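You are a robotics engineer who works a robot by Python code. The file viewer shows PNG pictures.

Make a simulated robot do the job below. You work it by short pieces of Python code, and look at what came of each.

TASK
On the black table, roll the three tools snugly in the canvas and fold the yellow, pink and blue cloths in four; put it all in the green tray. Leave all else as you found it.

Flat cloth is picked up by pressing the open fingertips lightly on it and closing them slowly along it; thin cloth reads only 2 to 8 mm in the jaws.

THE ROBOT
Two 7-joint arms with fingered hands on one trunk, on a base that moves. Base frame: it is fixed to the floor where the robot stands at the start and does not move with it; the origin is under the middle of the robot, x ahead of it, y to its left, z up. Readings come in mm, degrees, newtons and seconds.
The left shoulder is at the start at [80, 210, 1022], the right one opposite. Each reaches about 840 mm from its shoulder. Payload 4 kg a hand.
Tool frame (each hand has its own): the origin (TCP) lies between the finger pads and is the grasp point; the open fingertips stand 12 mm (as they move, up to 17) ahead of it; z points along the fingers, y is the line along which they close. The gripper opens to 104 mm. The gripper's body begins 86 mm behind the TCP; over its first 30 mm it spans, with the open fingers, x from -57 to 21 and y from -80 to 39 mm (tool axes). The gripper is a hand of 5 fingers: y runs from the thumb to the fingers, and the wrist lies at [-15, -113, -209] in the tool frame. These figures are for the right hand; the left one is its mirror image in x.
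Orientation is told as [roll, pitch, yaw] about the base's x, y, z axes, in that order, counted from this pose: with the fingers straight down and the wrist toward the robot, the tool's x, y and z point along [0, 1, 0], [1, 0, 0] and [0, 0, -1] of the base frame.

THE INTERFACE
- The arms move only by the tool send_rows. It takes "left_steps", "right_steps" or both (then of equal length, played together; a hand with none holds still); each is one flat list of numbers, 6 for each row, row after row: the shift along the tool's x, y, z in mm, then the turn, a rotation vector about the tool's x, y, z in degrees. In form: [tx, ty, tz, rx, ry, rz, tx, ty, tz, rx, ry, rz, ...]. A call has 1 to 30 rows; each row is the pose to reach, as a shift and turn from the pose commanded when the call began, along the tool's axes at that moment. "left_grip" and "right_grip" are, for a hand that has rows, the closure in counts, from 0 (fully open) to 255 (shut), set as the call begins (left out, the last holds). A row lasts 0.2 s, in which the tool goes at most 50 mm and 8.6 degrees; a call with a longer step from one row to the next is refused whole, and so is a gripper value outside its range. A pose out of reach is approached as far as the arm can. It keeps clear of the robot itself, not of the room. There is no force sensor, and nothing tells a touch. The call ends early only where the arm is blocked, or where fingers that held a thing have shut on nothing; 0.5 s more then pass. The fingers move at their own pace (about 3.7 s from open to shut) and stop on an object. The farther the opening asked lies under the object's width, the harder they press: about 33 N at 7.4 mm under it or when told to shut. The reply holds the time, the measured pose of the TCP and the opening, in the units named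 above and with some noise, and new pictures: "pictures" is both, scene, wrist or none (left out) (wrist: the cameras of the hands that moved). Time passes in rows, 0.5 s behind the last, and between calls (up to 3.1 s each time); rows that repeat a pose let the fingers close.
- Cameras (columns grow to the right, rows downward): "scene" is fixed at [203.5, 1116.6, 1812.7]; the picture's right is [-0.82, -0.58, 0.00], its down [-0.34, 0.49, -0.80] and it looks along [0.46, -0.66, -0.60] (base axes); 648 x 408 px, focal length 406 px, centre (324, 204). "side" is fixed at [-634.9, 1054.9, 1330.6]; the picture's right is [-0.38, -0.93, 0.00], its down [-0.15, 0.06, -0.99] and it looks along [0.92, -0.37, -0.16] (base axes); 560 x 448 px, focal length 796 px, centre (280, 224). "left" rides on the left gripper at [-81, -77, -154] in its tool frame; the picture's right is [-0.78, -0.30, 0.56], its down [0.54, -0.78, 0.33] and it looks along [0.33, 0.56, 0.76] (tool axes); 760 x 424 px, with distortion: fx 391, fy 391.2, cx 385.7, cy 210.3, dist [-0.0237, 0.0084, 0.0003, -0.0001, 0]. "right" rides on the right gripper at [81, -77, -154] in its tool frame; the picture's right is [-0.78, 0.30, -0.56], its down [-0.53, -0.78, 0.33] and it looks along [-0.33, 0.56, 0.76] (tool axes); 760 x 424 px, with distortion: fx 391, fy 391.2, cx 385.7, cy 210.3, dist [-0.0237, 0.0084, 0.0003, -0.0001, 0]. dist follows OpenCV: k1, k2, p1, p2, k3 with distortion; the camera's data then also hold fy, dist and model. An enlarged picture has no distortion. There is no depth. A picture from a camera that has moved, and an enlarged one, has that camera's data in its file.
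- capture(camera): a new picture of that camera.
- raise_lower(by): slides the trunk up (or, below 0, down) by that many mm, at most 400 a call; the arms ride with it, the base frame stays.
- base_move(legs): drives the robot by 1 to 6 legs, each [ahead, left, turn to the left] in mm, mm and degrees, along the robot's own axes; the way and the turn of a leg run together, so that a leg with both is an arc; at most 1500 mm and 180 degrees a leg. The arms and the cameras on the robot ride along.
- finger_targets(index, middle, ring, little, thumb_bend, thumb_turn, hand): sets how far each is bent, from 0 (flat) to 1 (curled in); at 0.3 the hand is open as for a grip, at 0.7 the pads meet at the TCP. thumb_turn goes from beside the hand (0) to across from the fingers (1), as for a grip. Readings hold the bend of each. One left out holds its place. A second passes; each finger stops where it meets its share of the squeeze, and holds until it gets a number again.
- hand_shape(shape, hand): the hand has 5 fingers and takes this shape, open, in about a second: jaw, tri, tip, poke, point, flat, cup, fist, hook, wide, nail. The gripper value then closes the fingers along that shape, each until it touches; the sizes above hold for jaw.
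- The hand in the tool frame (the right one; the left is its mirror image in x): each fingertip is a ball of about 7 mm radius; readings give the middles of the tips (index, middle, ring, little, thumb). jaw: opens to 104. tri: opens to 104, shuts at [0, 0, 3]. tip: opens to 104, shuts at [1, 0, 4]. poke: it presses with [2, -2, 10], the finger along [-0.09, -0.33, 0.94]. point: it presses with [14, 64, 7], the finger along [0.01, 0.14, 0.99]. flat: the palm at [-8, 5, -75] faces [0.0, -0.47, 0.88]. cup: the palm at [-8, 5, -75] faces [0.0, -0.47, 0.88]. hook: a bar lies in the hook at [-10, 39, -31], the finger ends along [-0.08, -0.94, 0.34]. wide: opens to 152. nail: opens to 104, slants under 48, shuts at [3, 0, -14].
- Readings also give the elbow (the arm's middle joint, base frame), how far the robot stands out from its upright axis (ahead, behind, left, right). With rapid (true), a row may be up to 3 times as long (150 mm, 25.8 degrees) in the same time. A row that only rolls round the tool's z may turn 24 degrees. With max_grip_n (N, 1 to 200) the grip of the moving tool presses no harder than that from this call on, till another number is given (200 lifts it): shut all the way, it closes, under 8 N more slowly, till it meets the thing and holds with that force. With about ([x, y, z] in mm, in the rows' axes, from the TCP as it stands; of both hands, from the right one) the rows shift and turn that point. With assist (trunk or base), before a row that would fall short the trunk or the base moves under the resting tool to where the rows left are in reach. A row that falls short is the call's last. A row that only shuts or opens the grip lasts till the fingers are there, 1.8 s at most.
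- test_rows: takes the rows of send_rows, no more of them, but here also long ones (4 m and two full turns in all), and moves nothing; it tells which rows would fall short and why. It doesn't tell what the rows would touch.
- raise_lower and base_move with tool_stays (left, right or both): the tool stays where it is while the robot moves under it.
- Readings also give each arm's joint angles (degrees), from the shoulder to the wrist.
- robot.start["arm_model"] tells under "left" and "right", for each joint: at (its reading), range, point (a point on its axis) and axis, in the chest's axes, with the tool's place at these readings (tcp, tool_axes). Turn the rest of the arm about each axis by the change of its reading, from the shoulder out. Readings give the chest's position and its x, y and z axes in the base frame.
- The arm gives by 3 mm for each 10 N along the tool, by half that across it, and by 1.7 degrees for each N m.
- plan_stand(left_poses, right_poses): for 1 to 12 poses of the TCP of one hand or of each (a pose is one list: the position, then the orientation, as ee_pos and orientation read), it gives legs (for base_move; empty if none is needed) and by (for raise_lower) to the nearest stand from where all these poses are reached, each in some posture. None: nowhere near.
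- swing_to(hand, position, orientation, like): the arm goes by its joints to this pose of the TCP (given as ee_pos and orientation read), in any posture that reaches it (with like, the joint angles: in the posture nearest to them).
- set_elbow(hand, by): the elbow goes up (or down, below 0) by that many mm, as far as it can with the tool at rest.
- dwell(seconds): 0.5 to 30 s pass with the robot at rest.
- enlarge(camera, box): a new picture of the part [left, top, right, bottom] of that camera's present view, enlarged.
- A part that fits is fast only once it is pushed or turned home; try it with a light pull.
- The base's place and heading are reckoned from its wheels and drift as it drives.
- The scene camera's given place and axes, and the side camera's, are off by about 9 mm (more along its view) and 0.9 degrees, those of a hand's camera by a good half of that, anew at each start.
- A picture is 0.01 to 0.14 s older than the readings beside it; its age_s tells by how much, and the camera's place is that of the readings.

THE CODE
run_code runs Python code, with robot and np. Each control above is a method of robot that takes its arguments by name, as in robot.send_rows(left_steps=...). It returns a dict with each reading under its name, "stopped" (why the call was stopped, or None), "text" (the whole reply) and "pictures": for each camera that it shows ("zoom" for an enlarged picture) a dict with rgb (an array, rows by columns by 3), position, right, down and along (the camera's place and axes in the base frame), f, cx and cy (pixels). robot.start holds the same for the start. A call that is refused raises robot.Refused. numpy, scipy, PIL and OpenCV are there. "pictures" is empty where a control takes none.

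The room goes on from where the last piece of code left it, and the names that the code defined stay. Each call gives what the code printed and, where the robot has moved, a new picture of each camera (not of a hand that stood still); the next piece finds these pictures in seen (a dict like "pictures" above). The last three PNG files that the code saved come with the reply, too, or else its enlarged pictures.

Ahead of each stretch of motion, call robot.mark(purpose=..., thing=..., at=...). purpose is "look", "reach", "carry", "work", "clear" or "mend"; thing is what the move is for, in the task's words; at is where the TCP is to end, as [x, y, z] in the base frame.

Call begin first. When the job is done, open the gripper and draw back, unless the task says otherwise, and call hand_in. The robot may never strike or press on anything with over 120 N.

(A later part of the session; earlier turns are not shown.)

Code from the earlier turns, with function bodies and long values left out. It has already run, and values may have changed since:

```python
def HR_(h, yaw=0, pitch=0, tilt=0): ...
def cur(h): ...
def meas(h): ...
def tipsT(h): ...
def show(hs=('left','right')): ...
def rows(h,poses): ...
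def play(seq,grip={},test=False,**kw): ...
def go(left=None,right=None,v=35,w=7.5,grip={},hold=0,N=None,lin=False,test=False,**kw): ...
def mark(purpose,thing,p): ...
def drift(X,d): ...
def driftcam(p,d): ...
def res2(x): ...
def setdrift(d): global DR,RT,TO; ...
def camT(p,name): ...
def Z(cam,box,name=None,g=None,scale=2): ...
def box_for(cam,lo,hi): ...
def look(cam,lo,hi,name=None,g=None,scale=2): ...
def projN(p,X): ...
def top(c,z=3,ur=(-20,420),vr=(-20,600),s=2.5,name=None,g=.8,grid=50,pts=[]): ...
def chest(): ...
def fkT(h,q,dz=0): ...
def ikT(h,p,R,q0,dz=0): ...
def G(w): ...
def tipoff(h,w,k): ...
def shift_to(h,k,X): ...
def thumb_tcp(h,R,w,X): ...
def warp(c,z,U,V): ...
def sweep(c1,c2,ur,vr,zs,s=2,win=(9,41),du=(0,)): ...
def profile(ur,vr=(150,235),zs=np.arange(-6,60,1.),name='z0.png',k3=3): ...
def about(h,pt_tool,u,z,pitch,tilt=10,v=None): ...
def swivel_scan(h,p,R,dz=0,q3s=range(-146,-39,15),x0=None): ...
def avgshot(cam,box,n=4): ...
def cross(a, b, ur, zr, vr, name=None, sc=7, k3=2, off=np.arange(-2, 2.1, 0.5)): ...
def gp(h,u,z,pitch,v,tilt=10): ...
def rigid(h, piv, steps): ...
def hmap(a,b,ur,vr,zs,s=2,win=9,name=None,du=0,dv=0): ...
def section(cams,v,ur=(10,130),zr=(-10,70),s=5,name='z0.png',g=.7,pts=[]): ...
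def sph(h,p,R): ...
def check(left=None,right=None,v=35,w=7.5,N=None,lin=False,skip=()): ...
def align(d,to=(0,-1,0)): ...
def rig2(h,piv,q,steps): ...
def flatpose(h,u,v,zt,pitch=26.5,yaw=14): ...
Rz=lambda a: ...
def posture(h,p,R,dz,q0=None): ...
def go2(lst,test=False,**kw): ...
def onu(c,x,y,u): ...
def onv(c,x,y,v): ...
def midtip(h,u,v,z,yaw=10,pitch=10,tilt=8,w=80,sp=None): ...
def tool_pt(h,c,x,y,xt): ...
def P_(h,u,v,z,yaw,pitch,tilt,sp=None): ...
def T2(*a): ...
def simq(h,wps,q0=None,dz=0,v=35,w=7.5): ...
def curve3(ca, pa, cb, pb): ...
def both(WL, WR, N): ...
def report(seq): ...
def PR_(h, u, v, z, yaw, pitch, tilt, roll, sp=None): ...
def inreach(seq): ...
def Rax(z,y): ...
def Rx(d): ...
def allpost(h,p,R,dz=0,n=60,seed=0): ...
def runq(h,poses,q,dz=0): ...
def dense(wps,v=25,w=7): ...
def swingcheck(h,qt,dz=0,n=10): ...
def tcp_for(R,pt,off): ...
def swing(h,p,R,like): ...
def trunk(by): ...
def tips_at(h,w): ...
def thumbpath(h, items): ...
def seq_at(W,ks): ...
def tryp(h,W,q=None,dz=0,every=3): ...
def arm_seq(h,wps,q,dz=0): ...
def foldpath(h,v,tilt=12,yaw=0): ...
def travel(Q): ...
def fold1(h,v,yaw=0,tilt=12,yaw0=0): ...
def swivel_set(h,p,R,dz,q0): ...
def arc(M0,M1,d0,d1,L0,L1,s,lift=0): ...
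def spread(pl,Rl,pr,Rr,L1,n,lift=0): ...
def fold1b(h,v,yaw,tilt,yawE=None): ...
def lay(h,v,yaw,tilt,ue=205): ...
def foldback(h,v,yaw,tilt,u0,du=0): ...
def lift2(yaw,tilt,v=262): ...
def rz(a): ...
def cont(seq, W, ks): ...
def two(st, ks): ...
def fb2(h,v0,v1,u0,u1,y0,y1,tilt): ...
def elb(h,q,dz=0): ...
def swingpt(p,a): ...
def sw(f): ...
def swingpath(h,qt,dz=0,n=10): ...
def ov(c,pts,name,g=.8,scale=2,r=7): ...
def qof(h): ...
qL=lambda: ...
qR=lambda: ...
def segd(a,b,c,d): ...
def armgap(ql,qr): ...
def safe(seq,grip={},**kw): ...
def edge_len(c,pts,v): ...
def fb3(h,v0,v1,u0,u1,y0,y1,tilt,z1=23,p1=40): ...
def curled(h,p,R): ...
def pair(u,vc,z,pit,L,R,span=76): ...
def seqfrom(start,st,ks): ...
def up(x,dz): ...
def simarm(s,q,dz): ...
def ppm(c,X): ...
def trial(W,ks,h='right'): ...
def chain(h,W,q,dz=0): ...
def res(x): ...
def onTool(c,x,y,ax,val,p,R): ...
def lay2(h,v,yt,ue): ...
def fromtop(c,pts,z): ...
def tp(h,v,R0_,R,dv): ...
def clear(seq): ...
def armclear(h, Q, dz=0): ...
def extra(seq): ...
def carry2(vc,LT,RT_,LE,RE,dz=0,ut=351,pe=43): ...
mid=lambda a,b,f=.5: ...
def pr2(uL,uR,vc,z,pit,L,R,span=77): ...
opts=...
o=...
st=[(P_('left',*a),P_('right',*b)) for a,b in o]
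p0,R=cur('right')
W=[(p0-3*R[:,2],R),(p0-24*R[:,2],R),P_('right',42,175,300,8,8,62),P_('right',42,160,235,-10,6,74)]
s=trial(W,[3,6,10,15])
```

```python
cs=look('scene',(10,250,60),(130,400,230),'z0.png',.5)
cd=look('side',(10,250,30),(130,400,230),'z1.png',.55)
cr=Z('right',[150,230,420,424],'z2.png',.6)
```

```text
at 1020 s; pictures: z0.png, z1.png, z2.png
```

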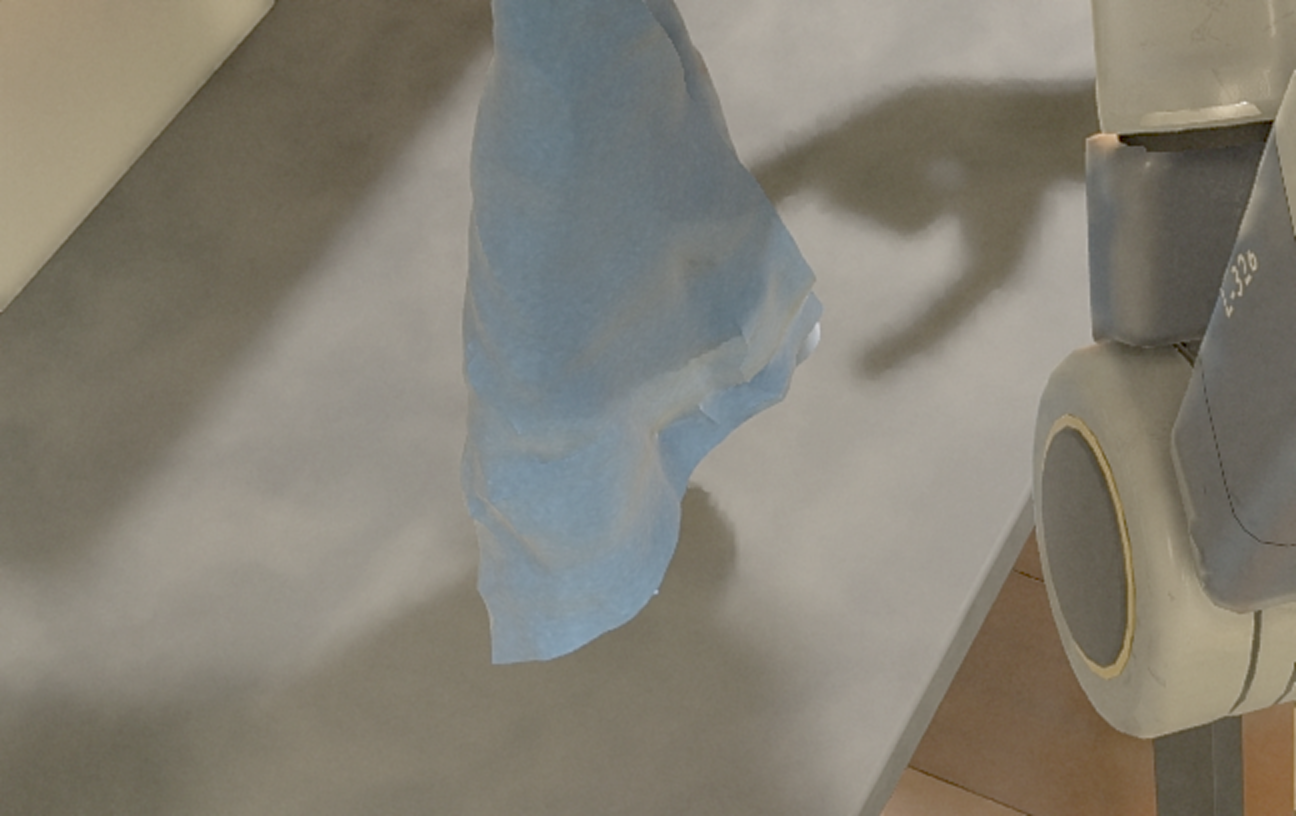

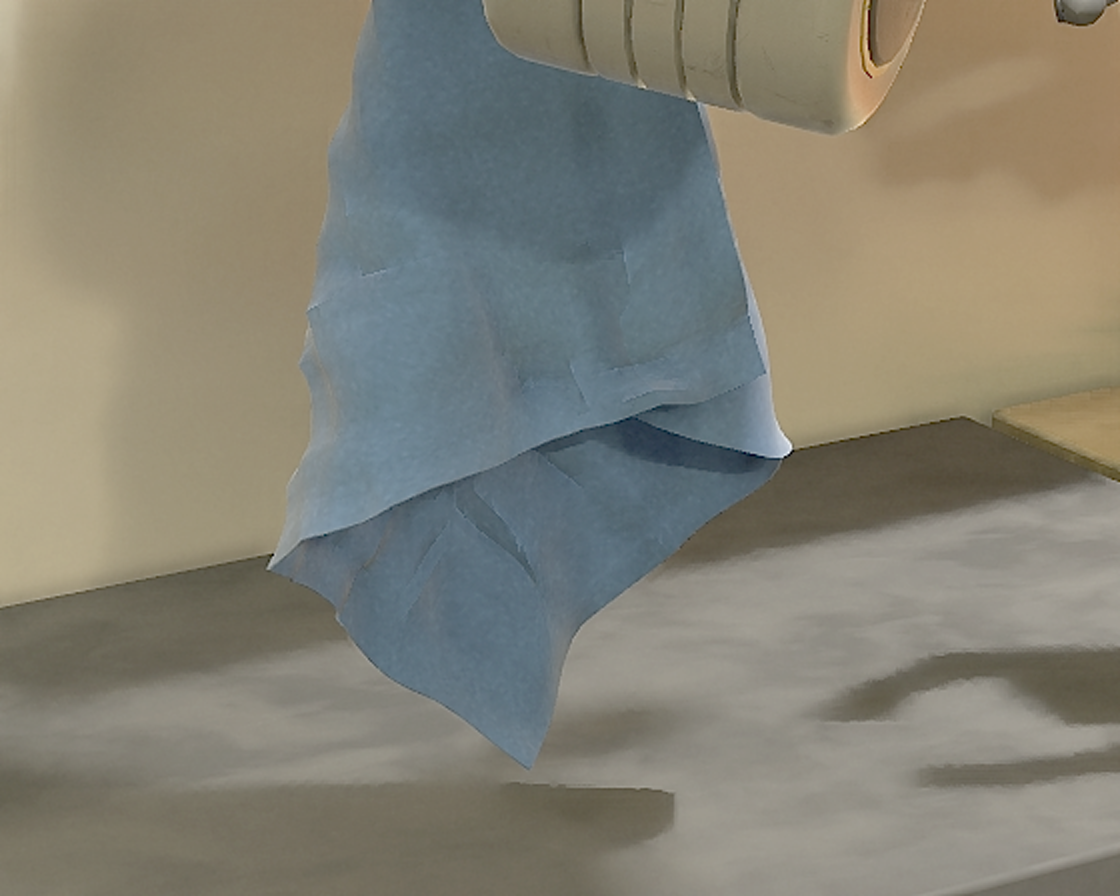

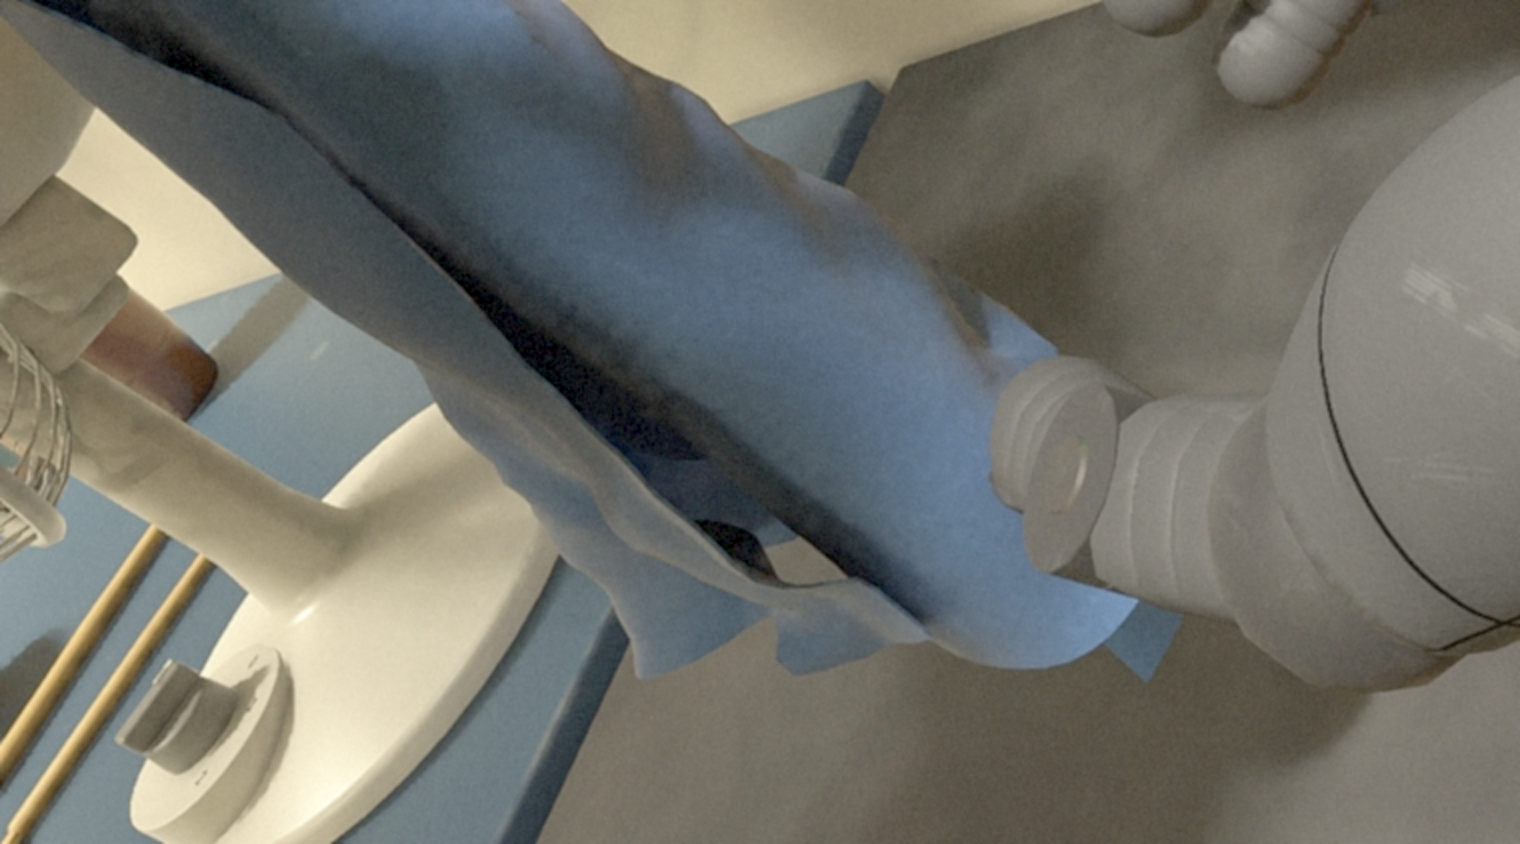

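```python
print('D',T2((cs,815,280),(cd,766,373),(cr,930,640)))
H=np.array(curve3(cr,[(130,50),(280,115),(400,230),(520,360),(620,460),(720,545),(785,585),(850,578),(930,640)],cd,[(690,70),(700,105),(718,180),(740,270),(750,320),(766,373)]));print('H2',H)
H=np.array(curve3(cr,[(130,50),(280,115),(400,230),(520,360),(620,460),(720,545),(785,585),(850,578)],cs,[(640,0),(680,55),(690,100),(745,170),(780,220),(815,280)]));print('H2 s',H)
print('bottom',np.array(curve3(cd,[(730,388),(700,402),(640,413),(560,437),(470,475),(380,515),(300,542)],cs,[(815,280),(800,330),(750,378),(700,402),(657,432),(665,480),(680,510),(672,560),(655,595),(620,628),(550,658),(492,662)])))
print('roll bottom',np.array(curve3(cd,[(790,450),(775,458),(740,454),(690,440),(640,420)],cr,[(930,640),(980,660),(1040,668),(1090,650),(1135,600)])))
print('roll bottom s',np.array(curve3(cd,[(790,450),(775,458),(740,454),(690,440)],cs,[(818,300),(820,340),(795,368),(785,398),(740,425),(700,460),(685,495)])))
print('C',T2((cd,530,768),(cr,1148,682)),'left fold',T2((cd,268,568),(cs,492,662),(cr,640,678)))
```

```text
D (array([ 46.5, 273.4, 145.2]), [5.6, 3.9, 3.4])
H2 [[ 46.4 301.3 266.4  35.4]
 [ 52.9 298.2 254.8  25.8]
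 [ 52.3 296.8 242.2  13.6]
 [ 49.  293.8 229.1   0. ]
 [ 44.1 290.6 206.8   0.1]
 [ 40.9 287.1 185.    0.1]
 [ 40.6 284.2 172.1   0.1]
 [ 46.1 279.9 163.2   0.1]
 [ 44.  276.2 144.8   0. ]]
H2 s [[ 58.4 308.8 299.6   0. ]
 [ 61.8 303.4 278.7   0.1]
 [ 57.2 300.  254.6   0.2]
 [ 49.6 295.2 228.4   0.1]
 [ 44.5 291.2 206.6   0.1]
 [ 41.2 287.5 184.9   0. ]
 [ 40.6 284.3 171.9   0.1]
 [ 45.5 278.4 164.3   0.1]]
bottom [[ 49.7 283.5 137.9   0.2]
 [ 53.9 290.9 134.1   0. ]
 [ 61.  305.8 131.9   0. ]
 [ 77.3 322.3 124.1   0.1]
 [ 50.7 362.4 126.8   0.1]
 [ 55.  386.6 119.2   0.1]
 [ 76.5 400.5 108.8   0. ]]
roll bottom [[ 54.  264.  116.6   1.3]
 [ 56.  267.2 113.9   0.7]
 [ 52.6 279.6 117.5   0. ]
 [ 53.9 294.3 123.9   0. ]
 [ 58.8 303.7 126.2   4.9]]
roll bottom s [[ 57.7 261.  114.1   0. ]
 [ 53.3 268.1 114.2   0.1]
 [ 51.8 280.  117.8   0. ]
 [ 47.1 297.9 126.1   0. ]]
C (array([ 93.3, 328.2,  25.9]), [1.6, 1.6]) left fold (array([ 74.1, 412.1, 108.7]), [4.3, 15.0, 12.2])
at 1020 s; pictures: none, as the robot has not moved
```

```python
Rr=HR_('right',-24,2,90);yR,zR=Rr[:,1],Rr[:,2];print(yR.round(2),zR.round(2))
hem=np.array([41.,285,176]);ftip=hem+9*yR+16*zR   # where the fingertips' middle is to go first
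pA=ftip-(15+7)*yR-4*zR;print(pA)
s=trial([(pA-52*zR+[0,0,2],Rr)],[8]);print(inreach(s))
pB=pA+[4,4,-23]
s2=seq_at({'right':[(pA-52*zR+[0,0,2],Rr),(pA,Rr),(pB,Rr)]},[8,14,18]);print(inreach(s2),runq('right',s2['right'],qR(),0)[4][-1].round())
mark('reach','blue cloth: its second corner',pB)
safe(s,{'right':G(29)},max_grip_n=20);show(['right'])
cr=look('right',(20,255,120),(90,330,220),'z0.png',.55)
cs=look('scene',(10,240,110),(100,330,220),'z1.png',.5)
cd=look('side',(10,240,100),(100,330,220),'z2.png',.55)
```

```text
[ 0.9 -0.4  0. ] [ 0.4  0.9 -0. ]
[ 34.  301.2 175.5]
(24, np.float64(0.0), 99, 6) [[28.0, -28.0, -32.0, 71.0, 140.0, -45.0, -77.0]]
rows 8 span 225 234 {}
max step 14.0
True
True [ 49. -23. -55.  56. 146. -46. -86.]
right t 1022.7 pos [ 12.8 252.9 177.7] err [-0.  -0.9  0.2] rot err [-0.2  0.1 -0.1] open 30.4 elbow [-407.   52.  345.] q [ 27. -28. -31.  71. 141. -45. -77.]
at 1023 s; pictures: scene, right, side, z0.png, z1.png, z2.png
```

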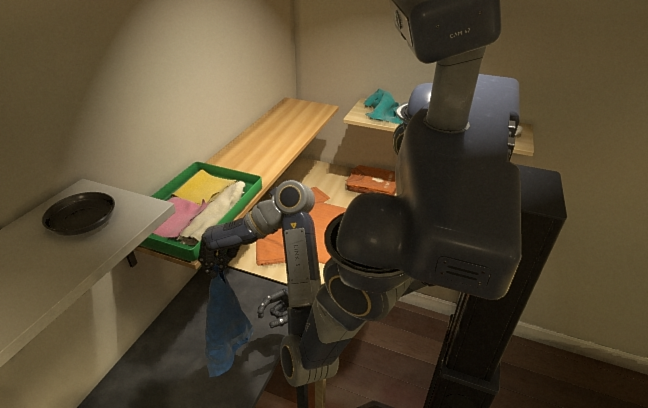

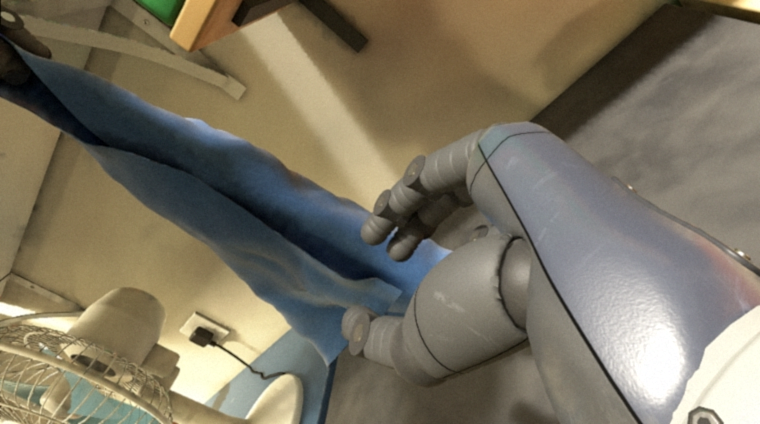

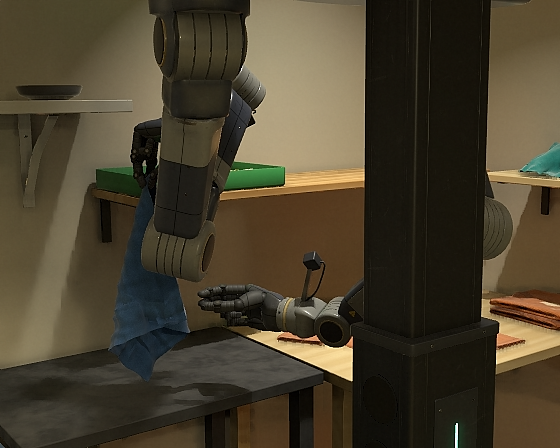

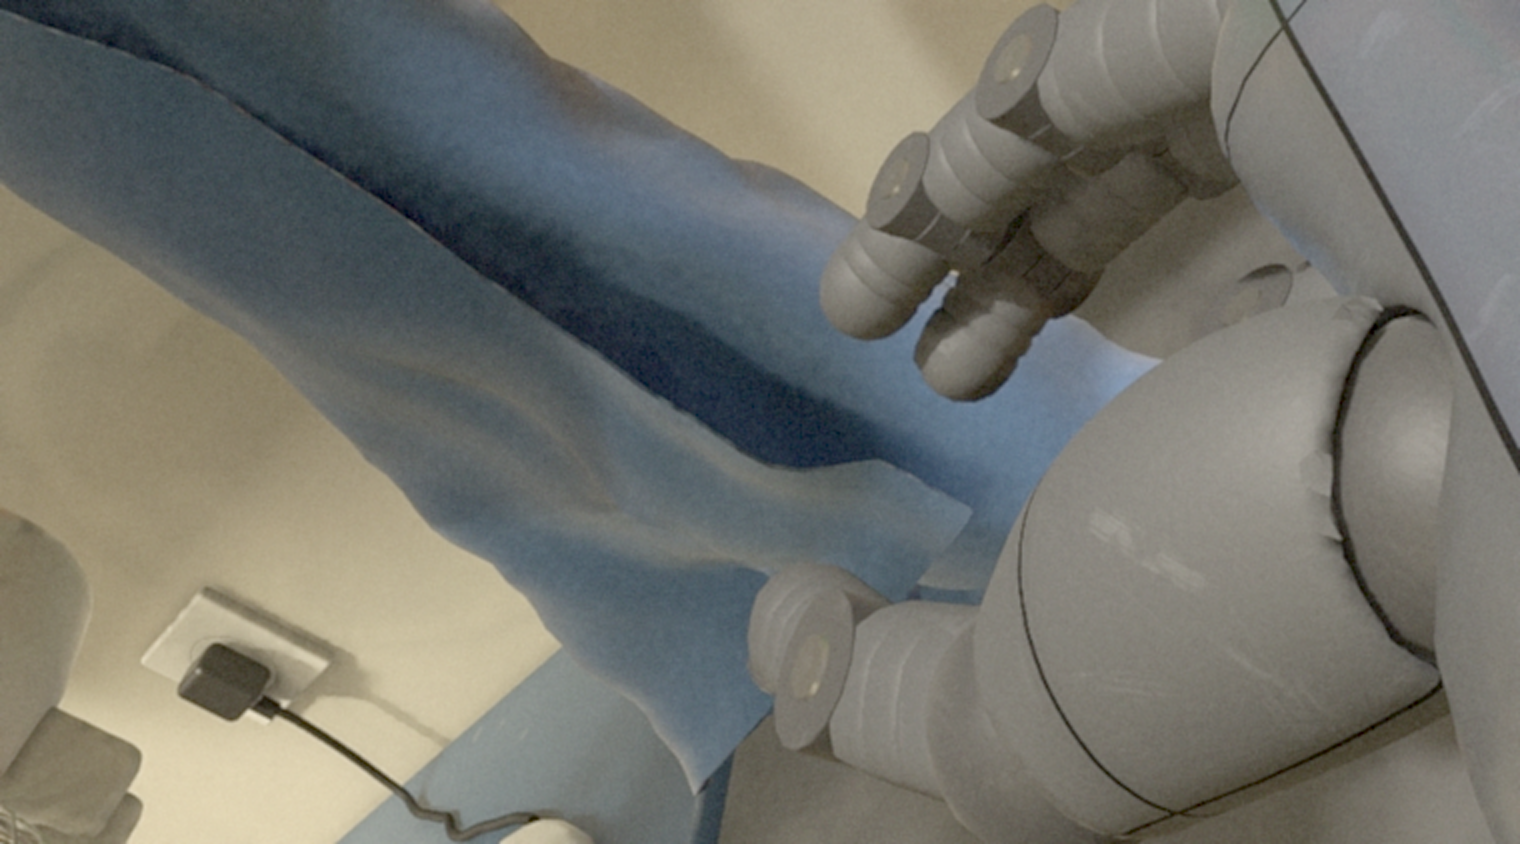

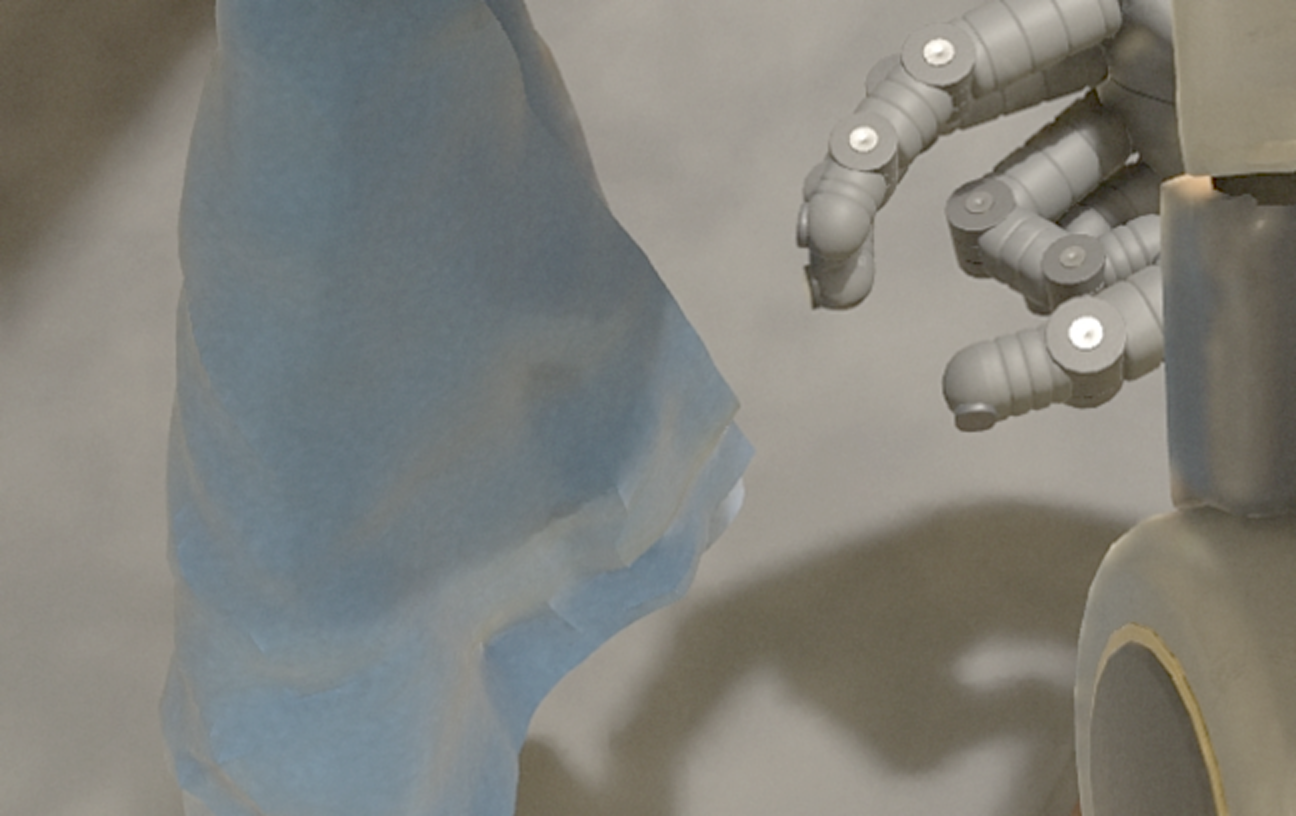

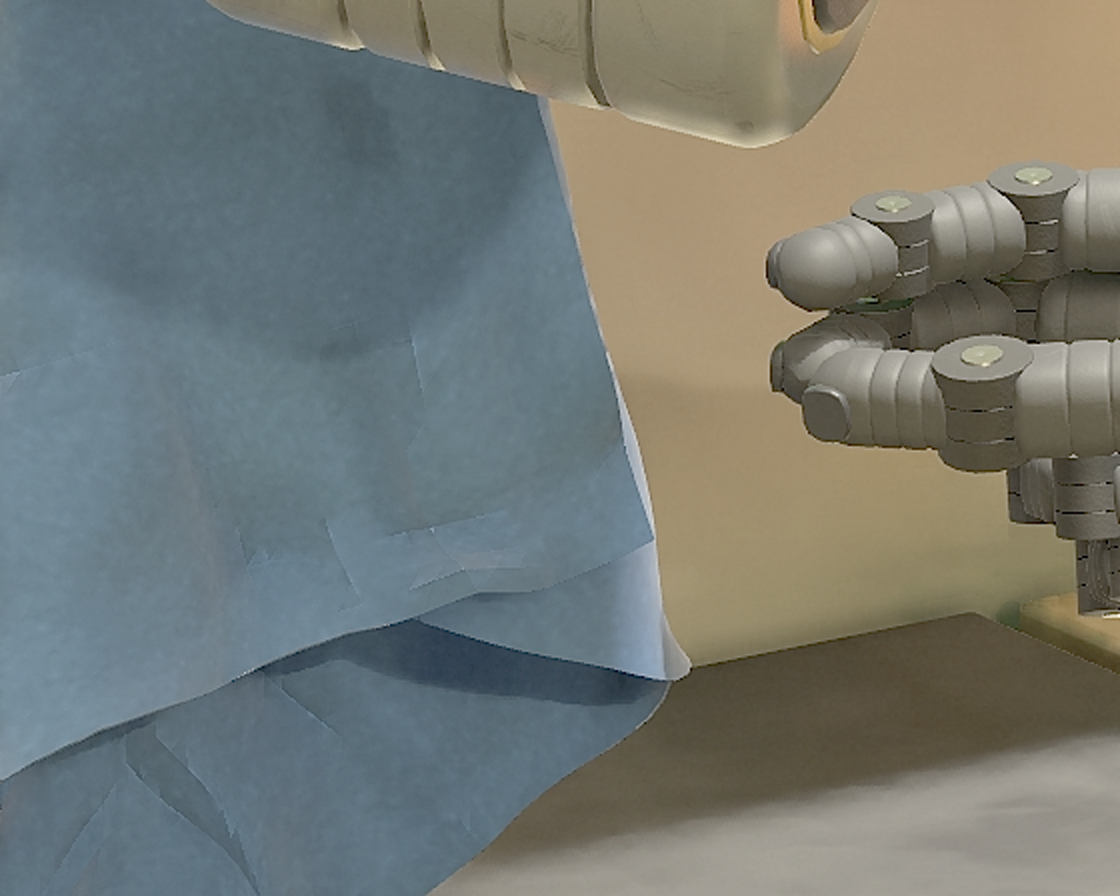

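```python
D,e=T2((cr,971,511),(cs,752,452),(cd,653,540));print(D,e)
print(np.array(curve3(cr,[(400,215),(520,300),(620,370),(700,425),(780,467),(880,460)],cd,[(540,100),(560,170),(590,280),(612,380),(622,445),(653,540)])))
print(np.array(curve3(cr,[(520,300),(620,370),(700,425),(780,467),(880,460)],cs,[(520,70),(560,150),(605,210),(650,265),(690,330),(738,405),(733,422),(752,452)])))
print('bottom',np.array(curve3(cd,[(600,565),(530,590),(480,593),(420,620)],cs,[(752,452),(725,500),(700,560),(682,595),(620,632),(560,680),(530,715)])))
print('idx',T2((cr,868,290),(cs,835,222),(cd,818,268)),tipsT('right')[0],'thumb',T2((cs,978,375),(cd,838,392)),tipsT('right')[4])
for nm,c,g in(('z0.png',cr,.55),('z1.png',cs,.5)):
    ov(c,[(P+Rr@t,col) for P in(pA,pB) for t,col in zip(tips_at('right',30),[(255,0,0),(0,255,0),(255,255,0)])],nm,g)
```

```text
[ 42.2 275.6 143.3] [0.7, 0.3, 0.9]
[[ 43.9 292.6 230.7  10.7]
 [ 45.4 292.2 219.6   0.2]
 [ 41.3 289.5 202.3   0. ]
 [ 38.1 287.4 188.2   0. ]
 [ 37.1 285.  174.5   0. ]
 [ 44.6 279.2 160.4   0.1]]
[[ 46.3 293.1 219.6   0.1]
 [ 42.4 290.6 201.9   0. ]
 [ 39.1 288.4 187.7   0.1]
 [ 37.6 285.4 174.4   0. ]
 [ 42.8 277.8 161.3   0. ]]
bottom [[ 43.6 284.3 139.4   0. ]
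 [ 42.  298.1 137.9   0.1]
 [ 40.4 308.3 139.5   0. ]
 [ 48.2 315.4 134.3   0. ]]
idx (array([ 34.3, 247.1, 187.1]), [0.5, 0.6, 0.7]) [ 34.5 247.5 186.8] thumb (array([ -5.4, 264.6, 177.1]), [1.5, 1.5]) [ -6.6 264.8 176.9]
at 1023 s; pictures: z0.png, z1.png
```

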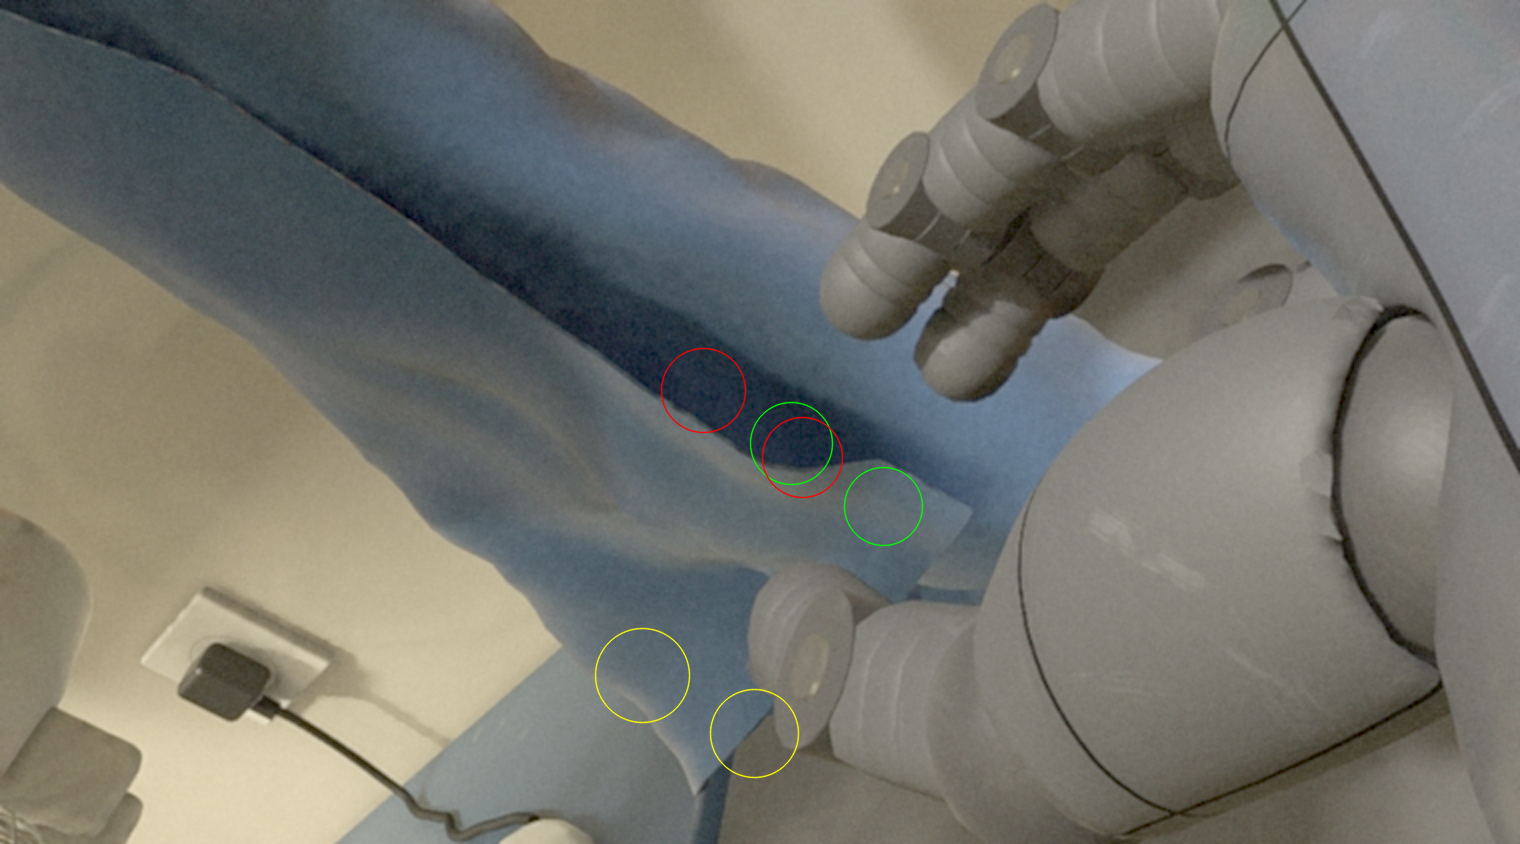

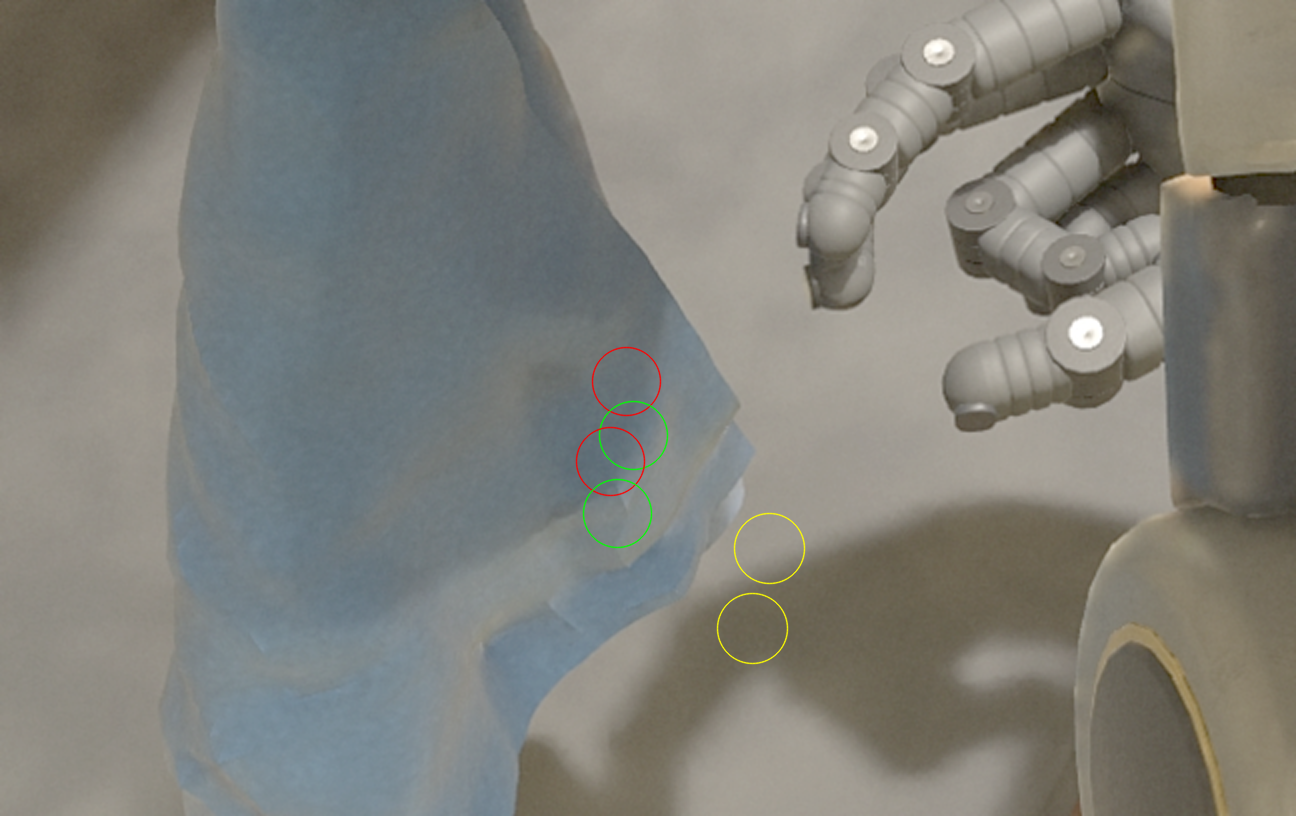

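```python
pA2=np.array([33.5,300,180]);Rr2=HR_('right',-19,2,90);pB2=np.array([29.5,300.5,157])
s=seq_at({'right':[(pA2-22*zR,Rr),(pA2,Rr),(pB2,Rr2)]},[3,6,10]);safe(s);print(tipsT('right')[[0,1,4]].round(1))
cr=look('right',(20,255,120),(90,330,220),'z0.png',.55)
cs=look('scene',(10,240,110),(100,330,220),'z1.png',.5)
cd=look('side',(10,240,100),(100,330,220),'z2.png',.55)
```

```text
[[ 51.9 295.7 166.4]
 [ 52.2 295.5 149.2]
 [  9.4 309.2 156.6]]
at 1025 s; pictures: scene, right, side, z0.png, z1.png, z2.png
```

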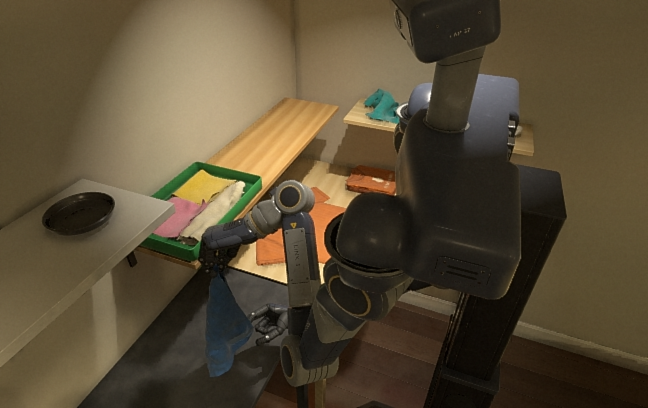

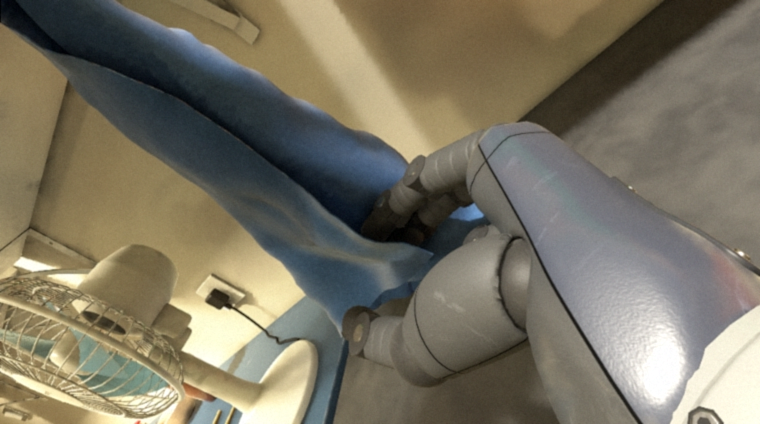

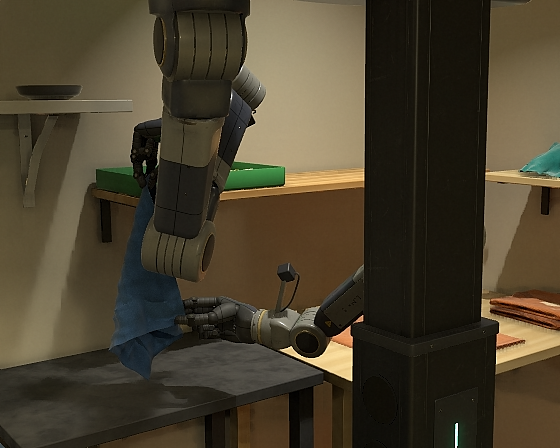

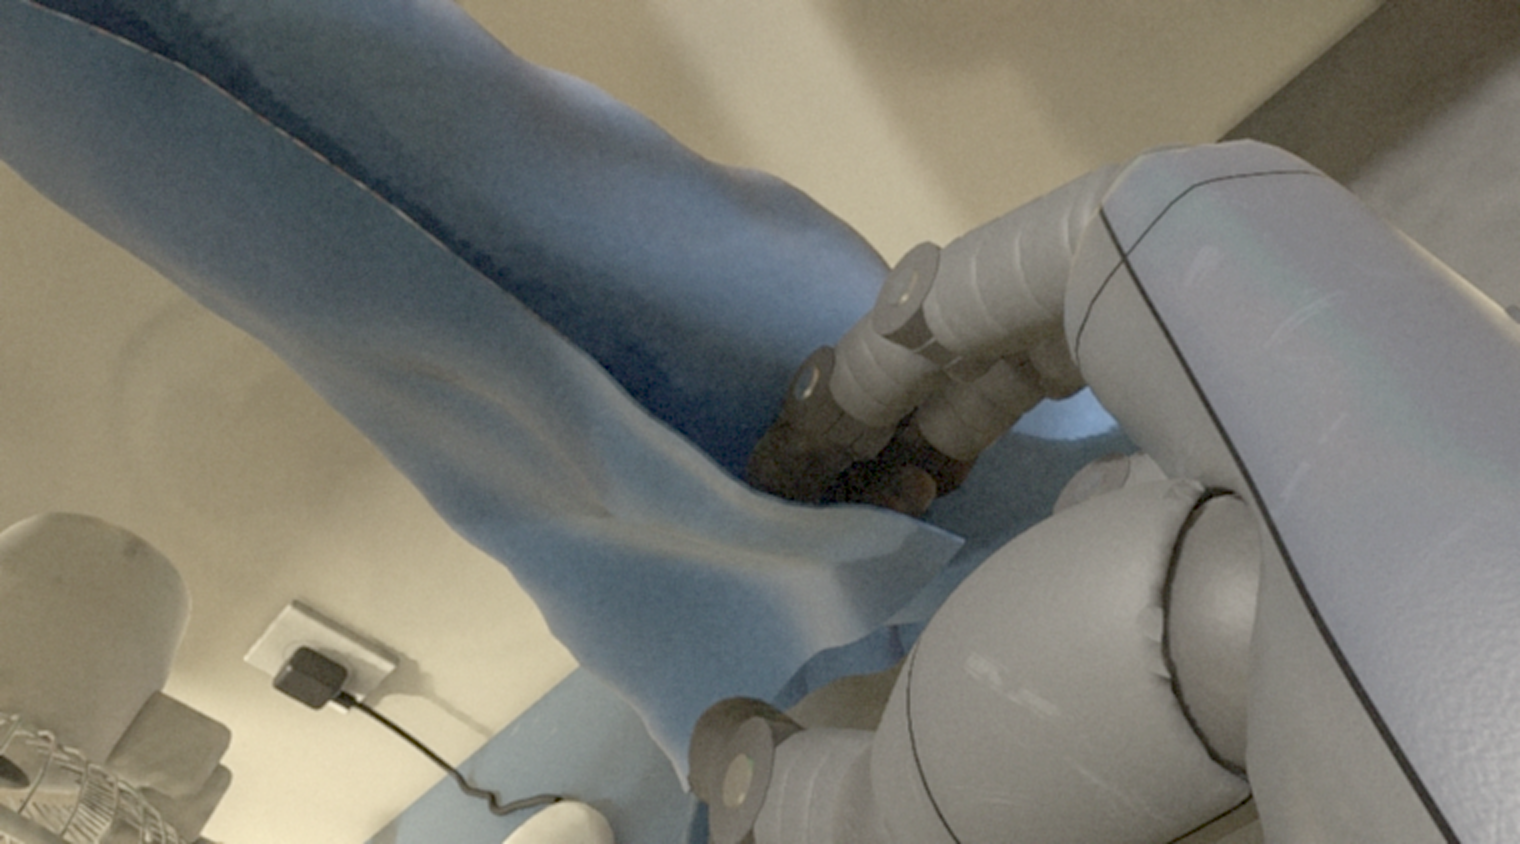

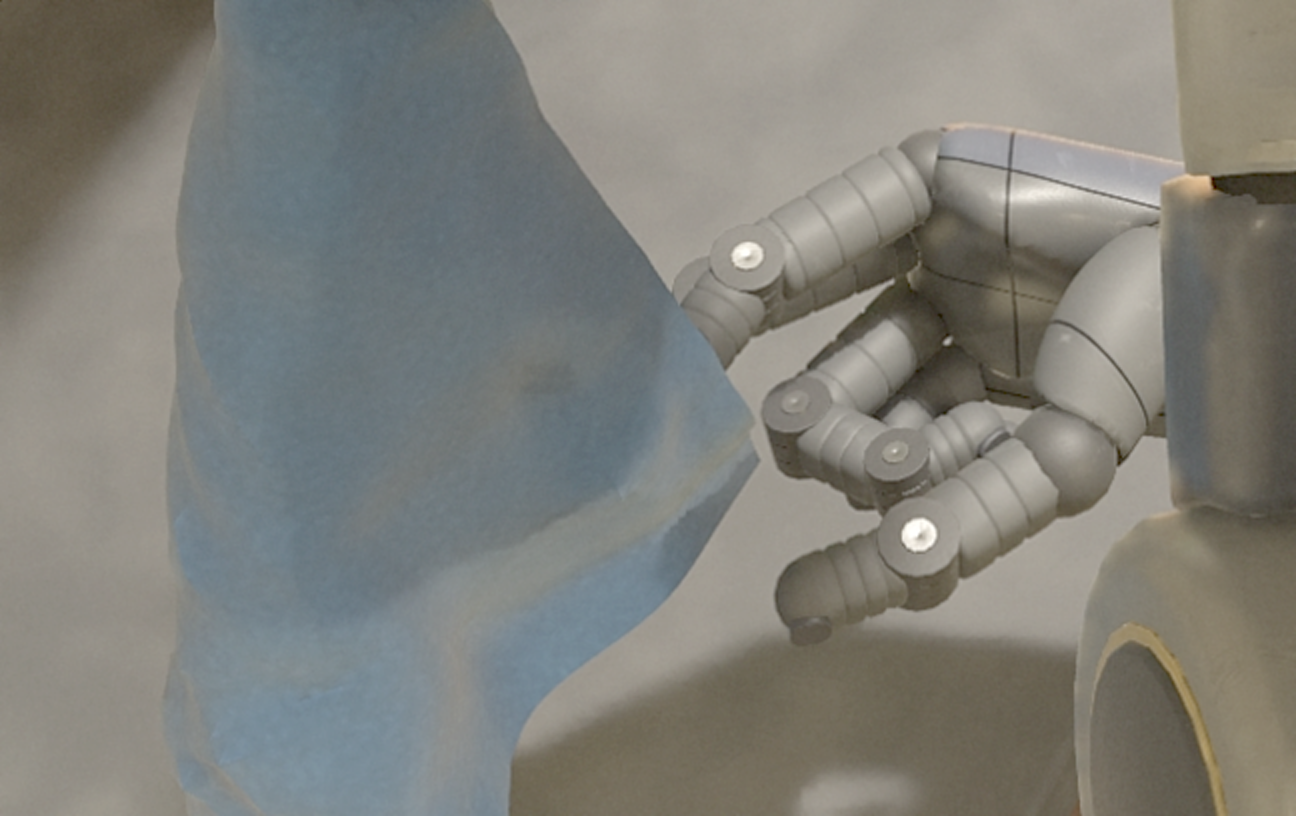

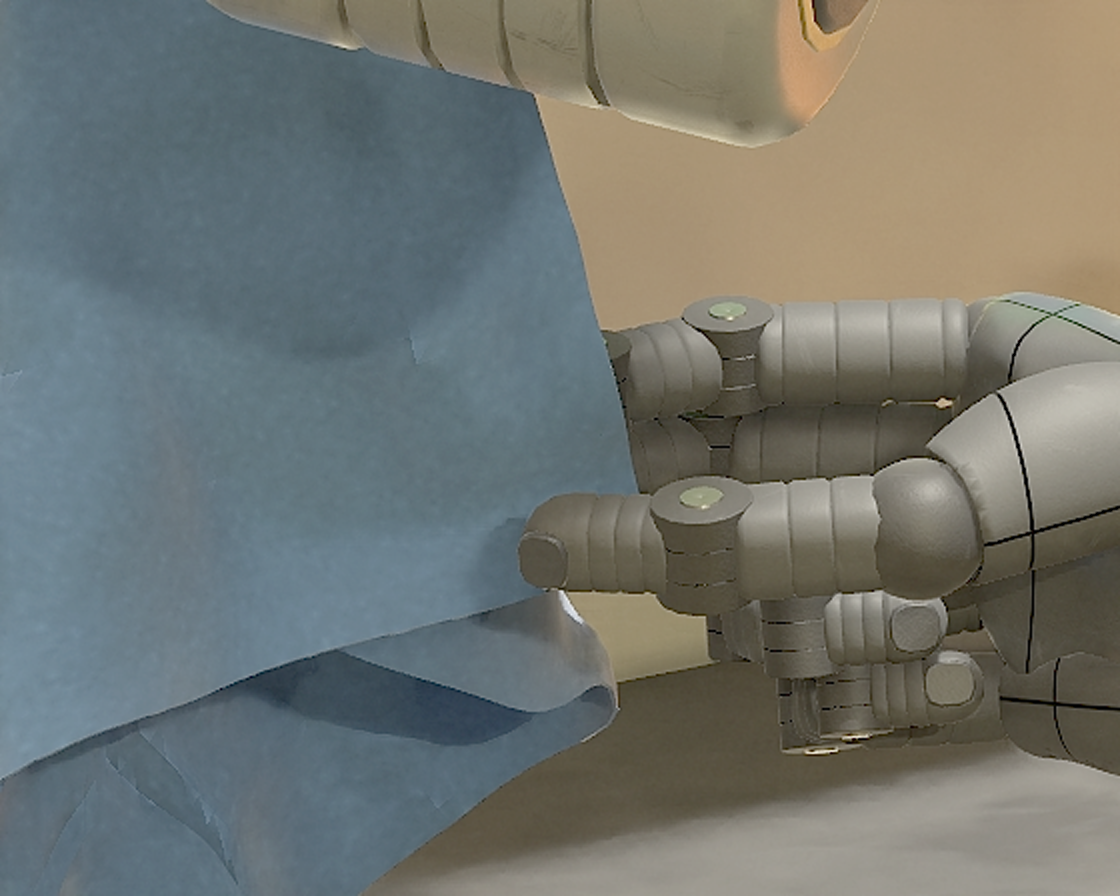

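```python
print(T2((cr,964,540),(cs,758,460)))
s=seq_at({'right':[(np.array([37.5,296.5,156.5]),Rr2)]},[4]);s['right']+=[s['right'][-1]]*3
safe(s,{'right':255},max_grip_n=20);show(['right']);print(tipsT('right')[[0,1,4]].round(1),np.linalg.norm(cur('left')[0]-cur('right')[0]))
cr=look('right',(20,255,120),(90,330,220),'z0.png',.55)
cs=look('scene',(10,240,110),(100,330,220),'z1.png',.5)
```

```text
(array([ 40.4, 277. , 143.2]), [0.0, 0.0])
right t 1027.1 pos [ 38.1 295.5 156.9] err [ 0.6 -1.   0.4] rot err [-0.3  0.2  0.1] open 0.0 elbow [-361.   58.  326.] q [ 41. -20. -49.  60. 140. -45. -77.]
[[ 37.3 299.  167.7]
 [ 41.1 299.8 149.3]
 [ 30.4 302.5 155.9]] 237.83345012844597
at 1028 s; pictures: scene, right, side, z0.png, z1.png
```

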